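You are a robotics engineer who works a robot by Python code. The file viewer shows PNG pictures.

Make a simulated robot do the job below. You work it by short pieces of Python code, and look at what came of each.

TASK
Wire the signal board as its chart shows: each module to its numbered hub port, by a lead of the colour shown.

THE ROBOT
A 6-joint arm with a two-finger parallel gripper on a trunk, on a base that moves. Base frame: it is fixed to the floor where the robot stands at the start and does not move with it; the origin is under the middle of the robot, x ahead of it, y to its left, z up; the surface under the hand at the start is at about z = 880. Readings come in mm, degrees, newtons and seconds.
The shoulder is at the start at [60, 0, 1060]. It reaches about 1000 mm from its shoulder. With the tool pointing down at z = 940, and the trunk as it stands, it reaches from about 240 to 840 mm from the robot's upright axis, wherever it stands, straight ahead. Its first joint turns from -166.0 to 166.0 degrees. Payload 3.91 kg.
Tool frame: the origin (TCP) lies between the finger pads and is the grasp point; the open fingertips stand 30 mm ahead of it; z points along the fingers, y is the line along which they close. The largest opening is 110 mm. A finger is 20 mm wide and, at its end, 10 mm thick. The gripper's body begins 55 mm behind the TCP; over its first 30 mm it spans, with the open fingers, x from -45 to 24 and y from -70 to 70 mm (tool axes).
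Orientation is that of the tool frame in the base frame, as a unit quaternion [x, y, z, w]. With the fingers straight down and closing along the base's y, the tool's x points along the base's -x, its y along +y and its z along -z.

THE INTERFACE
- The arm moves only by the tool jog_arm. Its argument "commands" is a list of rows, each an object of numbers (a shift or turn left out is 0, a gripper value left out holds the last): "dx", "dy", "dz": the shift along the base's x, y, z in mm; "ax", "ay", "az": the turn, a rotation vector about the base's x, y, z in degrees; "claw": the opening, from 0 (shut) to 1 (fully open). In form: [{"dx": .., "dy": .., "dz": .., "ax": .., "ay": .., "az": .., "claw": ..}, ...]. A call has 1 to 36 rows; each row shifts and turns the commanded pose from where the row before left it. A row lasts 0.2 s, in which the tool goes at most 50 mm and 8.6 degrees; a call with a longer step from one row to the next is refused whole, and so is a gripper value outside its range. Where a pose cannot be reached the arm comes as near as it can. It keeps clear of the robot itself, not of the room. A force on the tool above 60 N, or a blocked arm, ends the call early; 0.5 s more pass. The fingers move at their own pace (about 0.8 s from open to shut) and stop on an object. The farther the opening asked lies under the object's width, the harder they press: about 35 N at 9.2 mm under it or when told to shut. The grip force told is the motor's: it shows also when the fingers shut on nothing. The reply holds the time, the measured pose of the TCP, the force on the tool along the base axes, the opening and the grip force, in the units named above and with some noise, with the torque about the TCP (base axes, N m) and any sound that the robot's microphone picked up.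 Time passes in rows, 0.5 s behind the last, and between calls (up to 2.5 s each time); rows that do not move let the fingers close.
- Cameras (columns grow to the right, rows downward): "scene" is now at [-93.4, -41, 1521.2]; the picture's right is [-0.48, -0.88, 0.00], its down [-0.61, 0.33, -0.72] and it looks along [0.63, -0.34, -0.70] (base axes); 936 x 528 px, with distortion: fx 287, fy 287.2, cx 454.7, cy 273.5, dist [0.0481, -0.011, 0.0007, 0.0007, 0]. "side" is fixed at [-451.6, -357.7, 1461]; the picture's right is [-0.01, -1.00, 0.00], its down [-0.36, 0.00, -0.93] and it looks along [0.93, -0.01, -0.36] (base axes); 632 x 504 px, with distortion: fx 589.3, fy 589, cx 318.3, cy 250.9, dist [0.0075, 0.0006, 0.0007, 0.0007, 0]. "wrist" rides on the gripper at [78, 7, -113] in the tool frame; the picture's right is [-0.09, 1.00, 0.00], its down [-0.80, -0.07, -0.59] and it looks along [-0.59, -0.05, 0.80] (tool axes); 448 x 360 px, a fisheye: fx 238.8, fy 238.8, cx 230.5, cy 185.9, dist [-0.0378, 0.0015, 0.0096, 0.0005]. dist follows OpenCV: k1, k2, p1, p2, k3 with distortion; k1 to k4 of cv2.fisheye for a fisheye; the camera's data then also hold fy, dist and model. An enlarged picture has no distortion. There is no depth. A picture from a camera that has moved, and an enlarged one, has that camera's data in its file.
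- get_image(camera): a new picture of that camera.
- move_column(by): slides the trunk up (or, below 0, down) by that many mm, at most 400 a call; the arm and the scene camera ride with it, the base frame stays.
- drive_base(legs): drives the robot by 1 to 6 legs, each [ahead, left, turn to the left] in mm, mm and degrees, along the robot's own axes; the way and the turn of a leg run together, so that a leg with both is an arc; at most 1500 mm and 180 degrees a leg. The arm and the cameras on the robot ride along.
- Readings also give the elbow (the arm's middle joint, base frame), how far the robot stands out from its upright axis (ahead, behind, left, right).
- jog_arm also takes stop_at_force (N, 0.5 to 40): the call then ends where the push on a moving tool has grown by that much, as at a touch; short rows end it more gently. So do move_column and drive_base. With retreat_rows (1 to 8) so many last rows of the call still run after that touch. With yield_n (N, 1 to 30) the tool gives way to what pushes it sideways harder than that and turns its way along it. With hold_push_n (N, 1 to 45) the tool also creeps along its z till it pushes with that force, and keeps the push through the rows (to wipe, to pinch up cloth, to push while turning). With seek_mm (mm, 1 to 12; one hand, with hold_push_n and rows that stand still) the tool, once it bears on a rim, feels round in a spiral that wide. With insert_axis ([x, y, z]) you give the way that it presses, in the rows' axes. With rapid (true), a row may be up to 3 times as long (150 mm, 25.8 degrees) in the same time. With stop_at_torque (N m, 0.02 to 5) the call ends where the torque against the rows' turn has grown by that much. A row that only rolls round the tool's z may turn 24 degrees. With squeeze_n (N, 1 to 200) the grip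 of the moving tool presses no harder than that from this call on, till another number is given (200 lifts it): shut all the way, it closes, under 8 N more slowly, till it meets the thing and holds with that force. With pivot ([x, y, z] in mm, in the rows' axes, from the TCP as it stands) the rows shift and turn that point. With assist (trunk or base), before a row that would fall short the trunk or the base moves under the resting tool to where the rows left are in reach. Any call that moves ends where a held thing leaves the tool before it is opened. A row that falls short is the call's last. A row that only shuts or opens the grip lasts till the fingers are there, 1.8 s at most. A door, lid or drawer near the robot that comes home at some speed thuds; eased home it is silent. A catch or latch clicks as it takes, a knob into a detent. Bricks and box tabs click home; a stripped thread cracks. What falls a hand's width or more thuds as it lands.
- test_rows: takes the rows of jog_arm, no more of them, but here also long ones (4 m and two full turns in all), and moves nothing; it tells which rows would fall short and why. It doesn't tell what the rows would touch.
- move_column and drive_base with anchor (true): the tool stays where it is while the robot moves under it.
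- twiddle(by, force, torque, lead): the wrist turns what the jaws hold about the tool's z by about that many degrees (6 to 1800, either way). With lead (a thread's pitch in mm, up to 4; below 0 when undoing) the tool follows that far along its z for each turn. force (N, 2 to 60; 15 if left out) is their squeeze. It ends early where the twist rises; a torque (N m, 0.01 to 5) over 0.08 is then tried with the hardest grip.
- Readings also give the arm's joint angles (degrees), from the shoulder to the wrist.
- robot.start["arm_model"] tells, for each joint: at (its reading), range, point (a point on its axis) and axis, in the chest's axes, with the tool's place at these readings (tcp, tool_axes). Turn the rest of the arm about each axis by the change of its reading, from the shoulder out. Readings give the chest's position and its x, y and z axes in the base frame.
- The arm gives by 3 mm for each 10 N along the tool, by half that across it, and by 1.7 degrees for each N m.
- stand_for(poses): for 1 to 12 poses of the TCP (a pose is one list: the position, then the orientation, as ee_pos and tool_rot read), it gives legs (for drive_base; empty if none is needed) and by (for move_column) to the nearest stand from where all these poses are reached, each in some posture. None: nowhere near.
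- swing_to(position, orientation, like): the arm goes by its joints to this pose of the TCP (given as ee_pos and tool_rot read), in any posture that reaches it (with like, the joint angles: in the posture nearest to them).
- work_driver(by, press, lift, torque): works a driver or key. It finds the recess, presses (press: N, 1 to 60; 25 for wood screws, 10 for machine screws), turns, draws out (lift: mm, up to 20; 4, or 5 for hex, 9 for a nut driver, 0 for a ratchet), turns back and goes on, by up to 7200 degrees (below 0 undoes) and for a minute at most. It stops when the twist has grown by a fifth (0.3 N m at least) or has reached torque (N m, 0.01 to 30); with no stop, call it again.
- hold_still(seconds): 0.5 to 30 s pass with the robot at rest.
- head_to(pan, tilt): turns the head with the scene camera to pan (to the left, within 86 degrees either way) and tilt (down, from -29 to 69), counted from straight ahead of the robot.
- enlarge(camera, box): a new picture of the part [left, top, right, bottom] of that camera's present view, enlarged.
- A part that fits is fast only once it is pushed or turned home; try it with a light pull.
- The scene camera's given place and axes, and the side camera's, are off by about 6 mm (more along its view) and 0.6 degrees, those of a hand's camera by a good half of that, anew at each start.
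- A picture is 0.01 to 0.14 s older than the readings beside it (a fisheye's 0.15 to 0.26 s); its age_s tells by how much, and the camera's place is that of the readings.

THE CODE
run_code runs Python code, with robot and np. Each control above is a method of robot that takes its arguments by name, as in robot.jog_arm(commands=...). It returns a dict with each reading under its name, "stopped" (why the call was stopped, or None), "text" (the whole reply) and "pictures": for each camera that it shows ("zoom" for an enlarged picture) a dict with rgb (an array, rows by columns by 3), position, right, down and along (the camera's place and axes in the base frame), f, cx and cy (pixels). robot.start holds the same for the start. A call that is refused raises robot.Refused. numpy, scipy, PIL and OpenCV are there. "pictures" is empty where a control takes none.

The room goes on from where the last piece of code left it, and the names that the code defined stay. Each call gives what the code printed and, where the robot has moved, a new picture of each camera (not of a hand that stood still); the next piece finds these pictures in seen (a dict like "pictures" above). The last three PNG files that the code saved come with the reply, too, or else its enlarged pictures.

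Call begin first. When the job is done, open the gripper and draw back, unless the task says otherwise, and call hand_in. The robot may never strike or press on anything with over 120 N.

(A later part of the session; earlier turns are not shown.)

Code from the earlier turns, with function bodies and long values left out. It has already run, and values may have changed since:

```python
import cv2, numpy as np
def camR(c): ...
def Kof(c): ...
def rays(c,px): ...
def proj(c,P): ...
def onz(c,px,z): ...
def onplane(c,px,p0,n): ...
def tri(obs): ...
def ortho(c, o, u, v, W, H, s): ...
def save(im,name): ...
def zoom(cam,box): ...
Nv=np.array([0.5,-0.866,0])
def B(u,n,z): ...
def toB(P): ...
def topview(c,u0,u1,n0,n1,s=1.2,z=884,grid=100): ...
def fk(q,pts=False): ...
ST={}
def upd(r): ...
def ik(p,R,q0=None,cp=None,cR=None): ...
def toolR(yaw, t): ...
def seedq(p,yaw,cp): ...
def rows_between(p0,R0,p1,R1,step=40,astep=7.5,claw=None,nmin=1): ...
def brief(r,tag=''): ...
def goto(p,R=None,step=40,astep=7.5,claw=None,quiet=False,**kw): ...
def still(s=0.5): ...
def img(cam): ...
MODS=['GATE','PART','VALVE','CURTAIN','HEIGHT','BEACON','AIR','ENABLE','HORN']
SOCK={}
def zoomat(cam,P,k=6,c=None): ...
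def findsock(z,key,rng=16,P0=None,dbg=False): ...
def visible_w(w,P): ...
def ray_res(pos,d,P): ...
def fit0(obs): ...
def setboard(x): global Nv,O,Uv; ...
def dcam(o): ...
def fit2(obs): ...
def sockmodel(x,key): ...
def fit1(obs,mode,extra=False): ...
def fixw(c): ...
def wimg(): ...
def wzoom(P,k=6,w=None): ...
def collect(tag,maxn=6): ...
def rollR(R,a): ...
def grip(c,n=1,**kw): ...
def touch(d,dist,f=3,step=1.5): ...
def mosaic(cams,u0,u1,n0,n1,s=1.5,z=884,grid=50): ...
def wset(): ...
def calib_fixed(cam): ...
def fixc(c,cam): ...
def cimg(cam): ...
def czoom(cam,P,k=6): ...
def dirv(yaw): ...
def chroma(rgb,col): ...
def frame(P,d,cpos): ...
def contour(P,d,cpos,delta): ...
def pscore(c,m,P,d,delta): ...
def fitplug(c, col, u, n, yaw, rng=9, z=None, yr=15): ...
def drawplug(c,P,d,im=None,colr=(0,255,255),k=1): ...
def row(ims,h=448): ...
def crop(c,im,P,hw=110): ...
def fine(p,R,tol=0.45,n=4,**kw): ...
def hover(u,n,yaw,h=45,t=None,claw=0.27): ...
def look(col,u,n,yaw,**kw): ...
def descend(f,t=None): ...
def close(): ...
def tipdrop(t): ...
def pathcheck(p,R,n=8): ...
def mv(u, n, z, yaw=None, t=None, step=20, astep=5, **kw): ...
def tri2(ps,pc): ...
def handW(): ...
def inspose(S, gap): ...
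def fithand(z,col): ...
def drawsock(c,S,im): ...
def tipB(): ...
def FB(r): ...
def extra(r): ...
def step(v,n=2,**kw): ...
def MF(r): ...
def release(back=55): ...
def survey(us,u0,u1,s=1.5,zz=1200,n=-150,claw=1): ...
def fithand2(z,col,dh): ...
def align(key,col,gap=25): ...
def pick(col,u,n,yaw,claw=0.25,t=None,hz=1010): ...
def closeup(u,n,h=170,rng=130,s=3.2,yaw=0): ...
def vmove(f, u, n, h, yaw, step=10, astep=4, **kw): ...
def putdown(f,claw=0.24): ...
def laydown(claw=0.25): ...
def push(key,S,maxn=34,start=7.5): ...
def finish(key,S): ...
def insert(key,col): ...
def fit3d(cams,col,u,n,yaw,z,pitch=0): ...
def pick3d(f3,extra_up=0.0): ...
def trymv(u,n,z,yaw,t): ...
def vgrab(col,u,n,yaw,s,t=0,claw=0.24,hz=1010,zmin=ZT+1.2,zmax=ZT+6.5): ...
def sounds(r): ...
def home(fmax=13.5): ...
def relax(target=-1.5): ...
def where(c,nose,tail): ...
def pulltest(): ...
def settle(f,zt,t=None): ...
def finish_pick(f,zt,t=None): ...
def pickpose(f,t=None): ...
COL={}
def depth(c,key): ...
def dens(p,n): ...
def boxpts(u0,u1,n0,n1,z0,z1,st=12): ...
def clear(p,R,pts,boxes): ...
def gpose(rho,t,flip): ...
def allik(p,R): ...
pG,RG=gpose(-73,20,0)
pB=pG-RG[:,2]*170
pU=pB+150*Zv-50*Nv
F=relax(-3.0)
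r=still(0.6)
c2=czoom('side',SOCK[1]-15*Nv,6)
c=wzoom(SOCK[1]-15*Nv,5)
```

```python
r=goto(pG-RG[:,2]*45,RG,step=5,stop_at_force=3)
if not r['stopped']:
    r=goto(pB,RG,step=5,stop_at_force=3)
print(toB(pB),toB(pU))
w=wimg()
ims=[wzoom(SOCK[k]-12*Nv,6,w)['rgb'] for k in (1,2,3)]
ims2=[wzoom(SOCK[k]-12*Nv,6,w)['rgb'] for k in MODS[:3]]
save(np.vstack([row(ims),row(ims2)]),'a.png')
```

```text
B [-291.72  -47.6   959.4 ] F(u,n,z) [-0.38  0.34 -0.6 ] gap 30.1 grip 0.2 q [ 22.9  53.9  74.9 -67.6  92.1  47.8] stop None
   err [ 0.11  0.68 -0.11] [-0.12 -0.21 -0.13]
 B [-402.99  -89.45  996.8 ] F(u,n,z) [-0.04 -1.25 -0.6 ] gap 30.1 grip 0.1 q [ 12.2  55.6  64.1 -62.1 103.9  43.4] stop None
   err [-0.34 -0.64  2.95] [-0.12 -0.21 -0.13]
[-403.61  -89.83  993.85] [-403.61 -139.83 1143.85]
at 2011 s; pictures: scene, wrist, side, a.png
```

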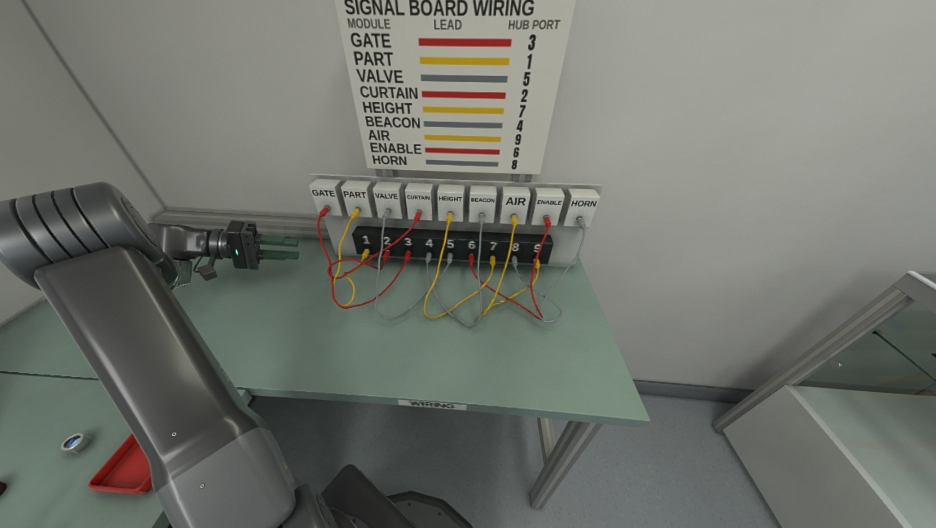

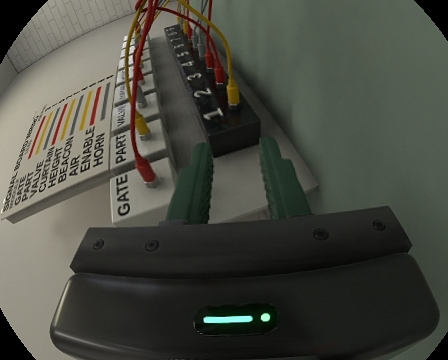

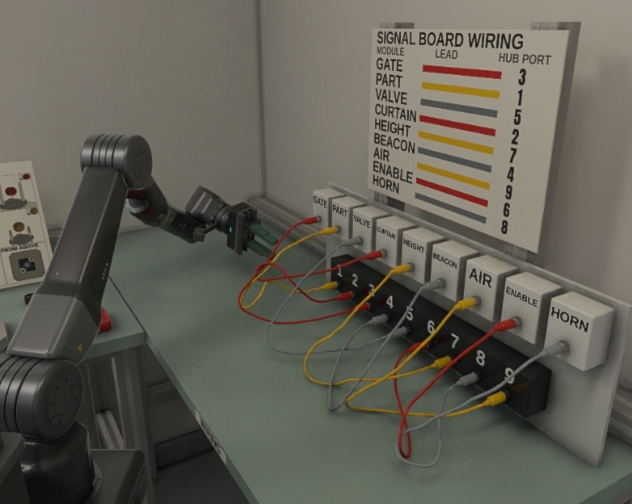

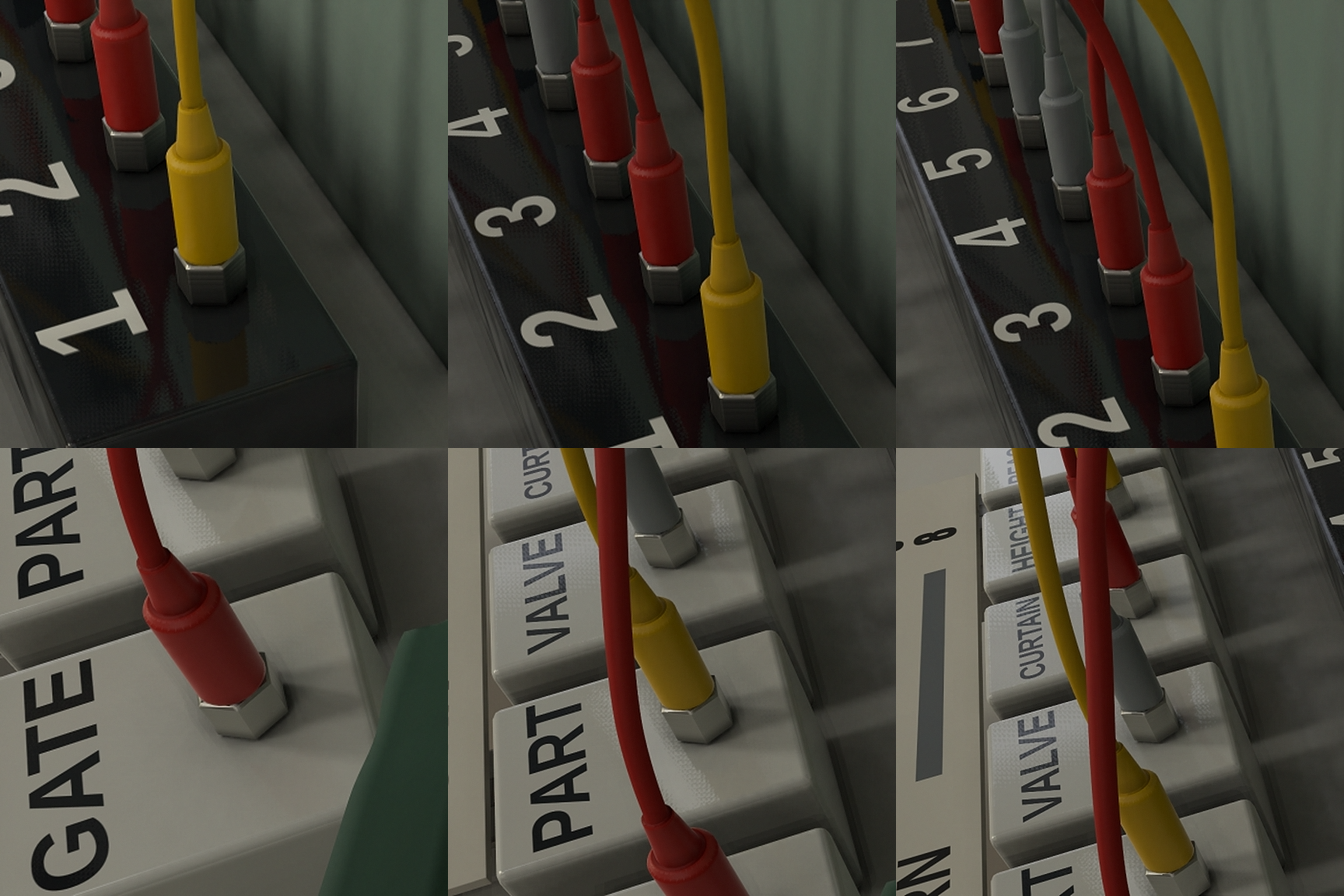

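```python
r=goto(pU,RG,step=15,stop_at_force=6)
pF=B(-430,-220,1170); RF=toolR(0,15)
rows=rows_between(ST['p'],ST['R'],pF,RF,40,7.5,1.0)
print(len(rows)); print(robot.test_rows(commands=rows)['text'])
```

```text
B [-402.53 -138.65 1142.2 ] F(u,n,z) [ 0.55 -0.44 -0.4 ] gap 30.1 grip 0.1 q [  9.   43.5  62.  -64.9 112.9  30.5] stop None
   err [-0.34 -1.56 -1.65] [0.2  0.5  0.15]
10
every row is in reach
at 2018 s; pictures: scene, wrist, side
```

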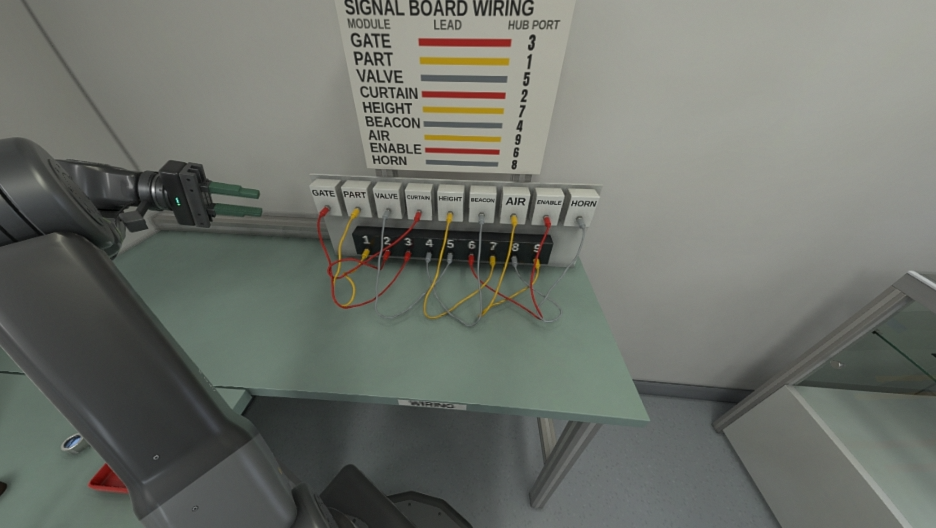

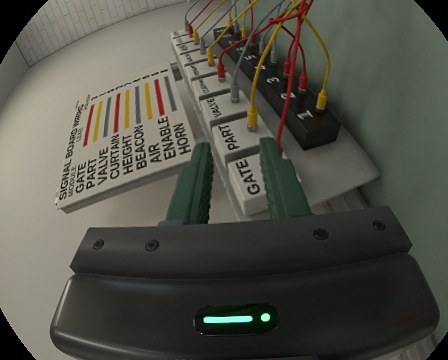

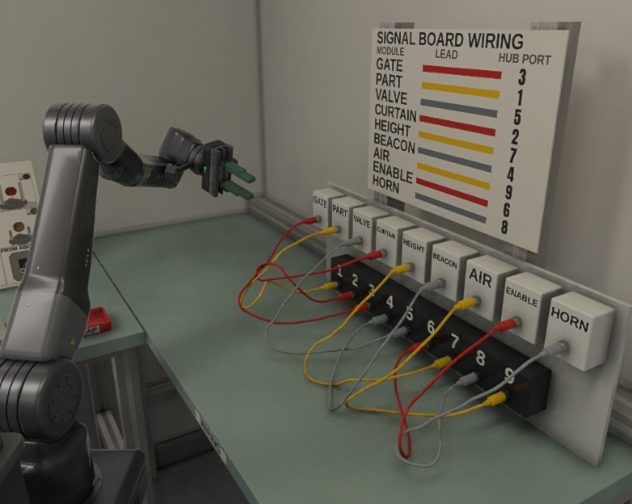

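```python
r=goto(pF,RF,claw=1.0)
r=still(15); brief(r); print(sounds(r))
keys=list(MODS)+list(range(1,10)); tiles=[]
for k in keys:
    c=czoom('side',SOCK[k]-15*Nv,6); d=depth(c,k); print(k,COL[k],round(d[0],2),round(float(d[1]),2))
    px=proj(c,np.array([SOCK[k]-15*Nv]))[0]; x,y=int(px[0]),int(px[1])
    im=cv2.copyMakeBorder(c['rgb'],150,150,150,150,cv2.BORDER_CONSTANT)
    t=cv2.resize(im[y+150-100:y+150+70,x+150-110:x+150+110],(264,204),interpolation=cv2.INTER_CUBIC)
    t=np.ascontiguousarray(np.clip(t.astype(float)*1.3,0,255).astype(np.uint8)); cv2.putText(t,str(k),(4,196),0,0.6,(0,255,255),2); tiles.append(t)
save(np.vstack([np.hstack(tiles[i:i+6]) for i in (0,6,12)]),'a.png')
z=zoom('side',[220,170,632,490]); save(z['rgb'],'b.png')
z=zoom('scene',[290,0,630,340]); save(z['rgb'],'c.png')
```

```text
B [-431.39 -220.84 1169.9 ] F(u,n,z) [ 0.47 -0.39  0.3 ] gap 109.9 grip 0.1 q [ 10.5  18.4  64.9 -11.6  86.8  49.1] stop None
   err [ 0.77  1.43 -0.1 ] [-0.34  0.08 -0.24]
 B [-432.56 -220.86 1170.  ] F(u,n,z) [-0.25 -0.43 -1.1 ] gap 109.9 grip 0.1 q [ 10.5  18.4  65.1 -11.7  86.7  49.1] stop None
[]
GATE red -11.05 0.81
PART yellow -10.9 0.76
VALVE grey -11.1 0.37
CURTAIN red -11.5 0.83
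HEIGHT yellow -10.95 0.8
BEACON grey -11.55 0.29
AIR yellow -11.1 0.81
ENABLE red -11.15 0.85
HORN grey -10.35 0.29
1 yellow -10.65 0.81
2 red -10.75 0.88
3 red -11.1 0.88
4 grey -11.7 0.25
5 grey -9.65 0.2
6 red -10.9 0.6
7 yellow -11.55 0.67
8 grey -11.15 0.25
9 yellow -11.35 0.87
at 2036 s; pictures: scene, wrist, side, a.png, b.png, c.png
```

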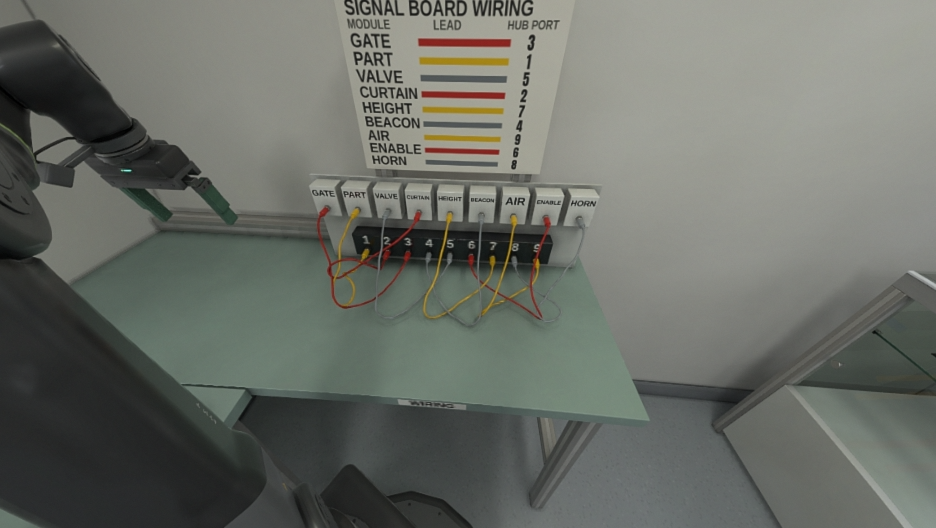

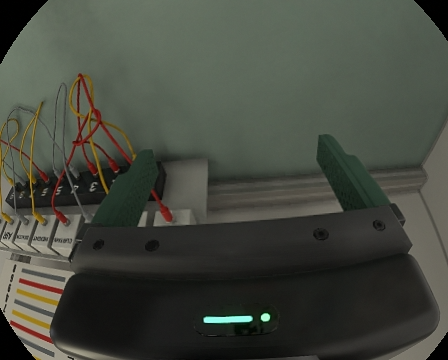

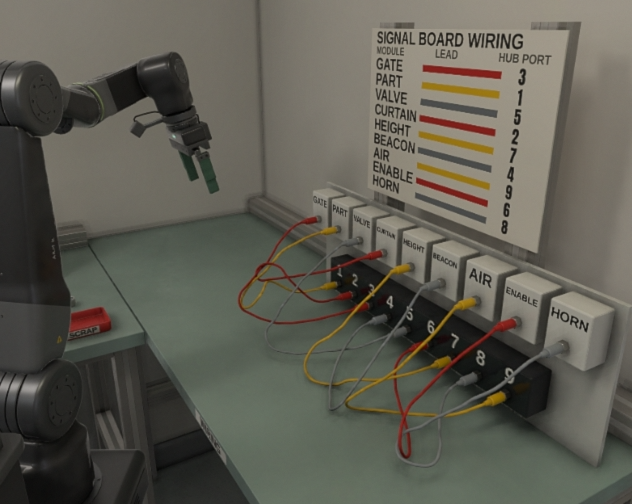

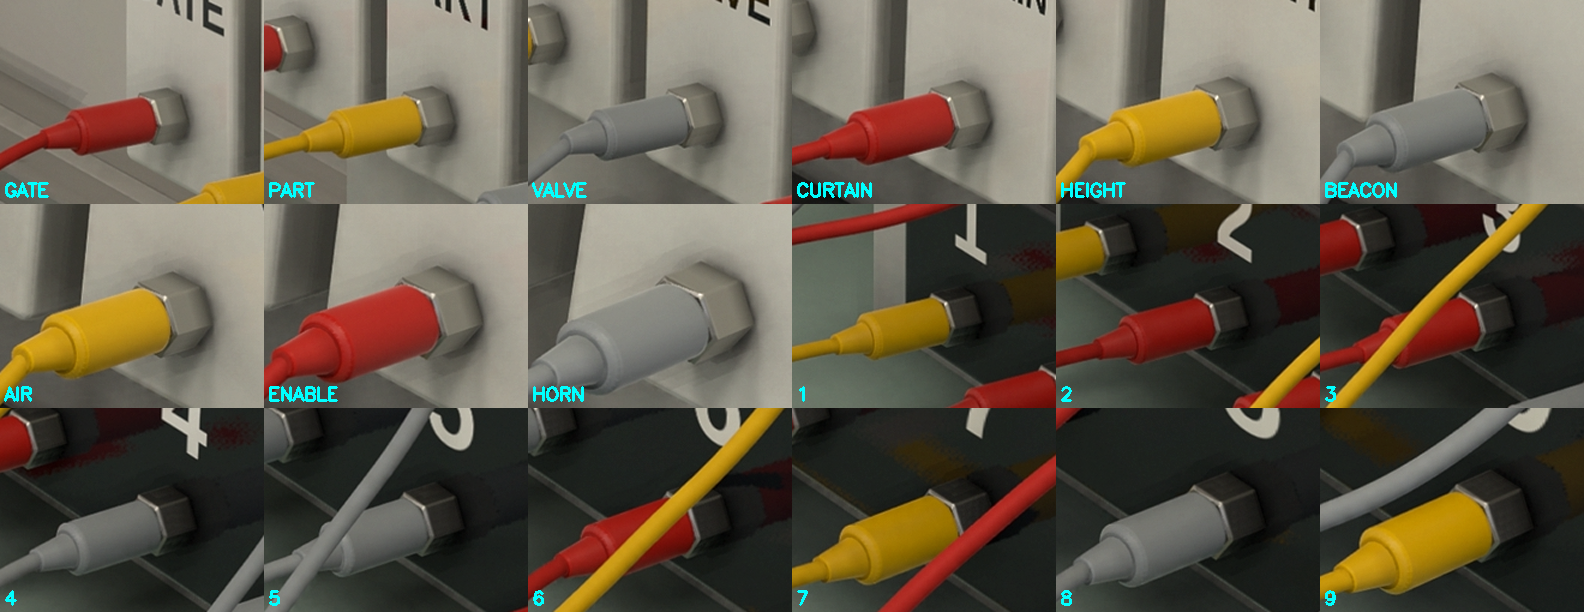

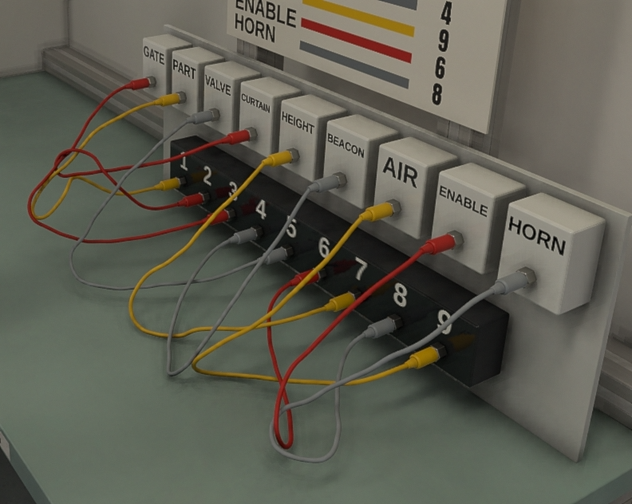

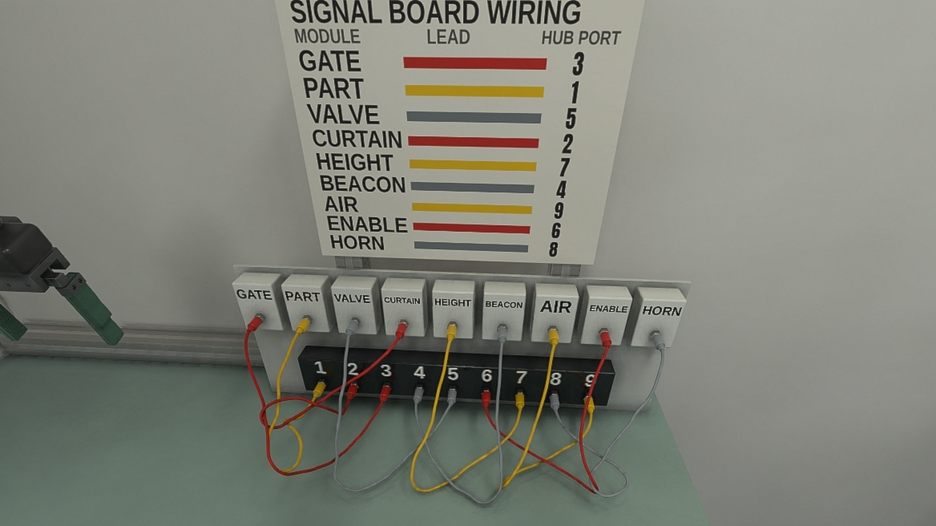

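```python
z=zoom('side',[228,225,348,335]); save(z['rgb'],'a.png')
z=zoom('scene',[310,235,420,315]); save(z['rgb'],'b.png')
z=zoom('wrist',[30,65,150,185]); save(z['rgb'],'c.png')
```

```text
at 2036 s; pictures: a.png, b.png, c.png
```

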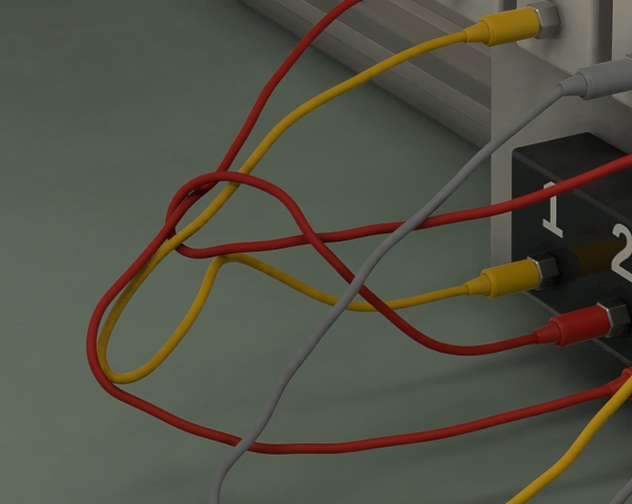

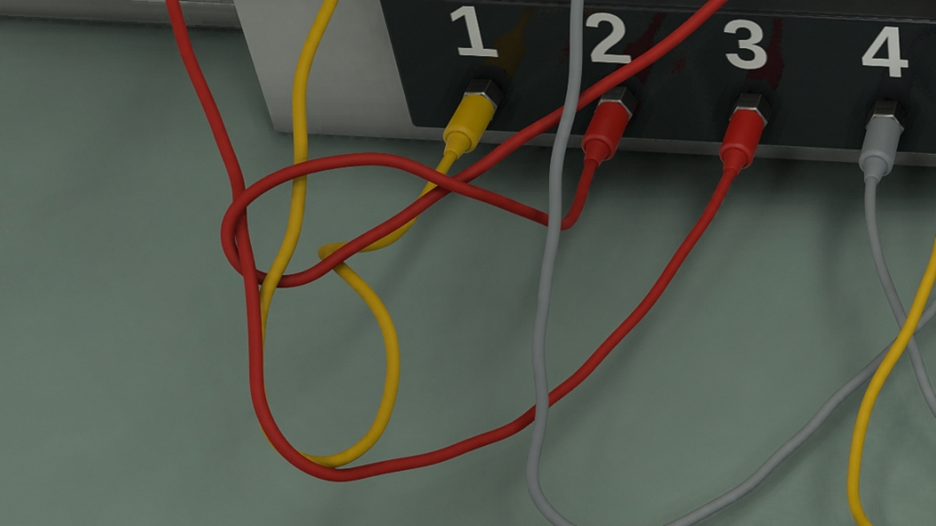

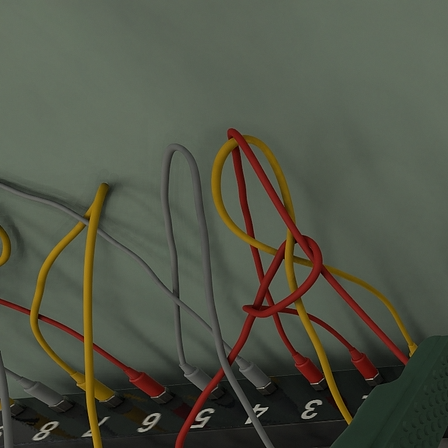

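Request:
hand_in()

```text
Handed in.
```

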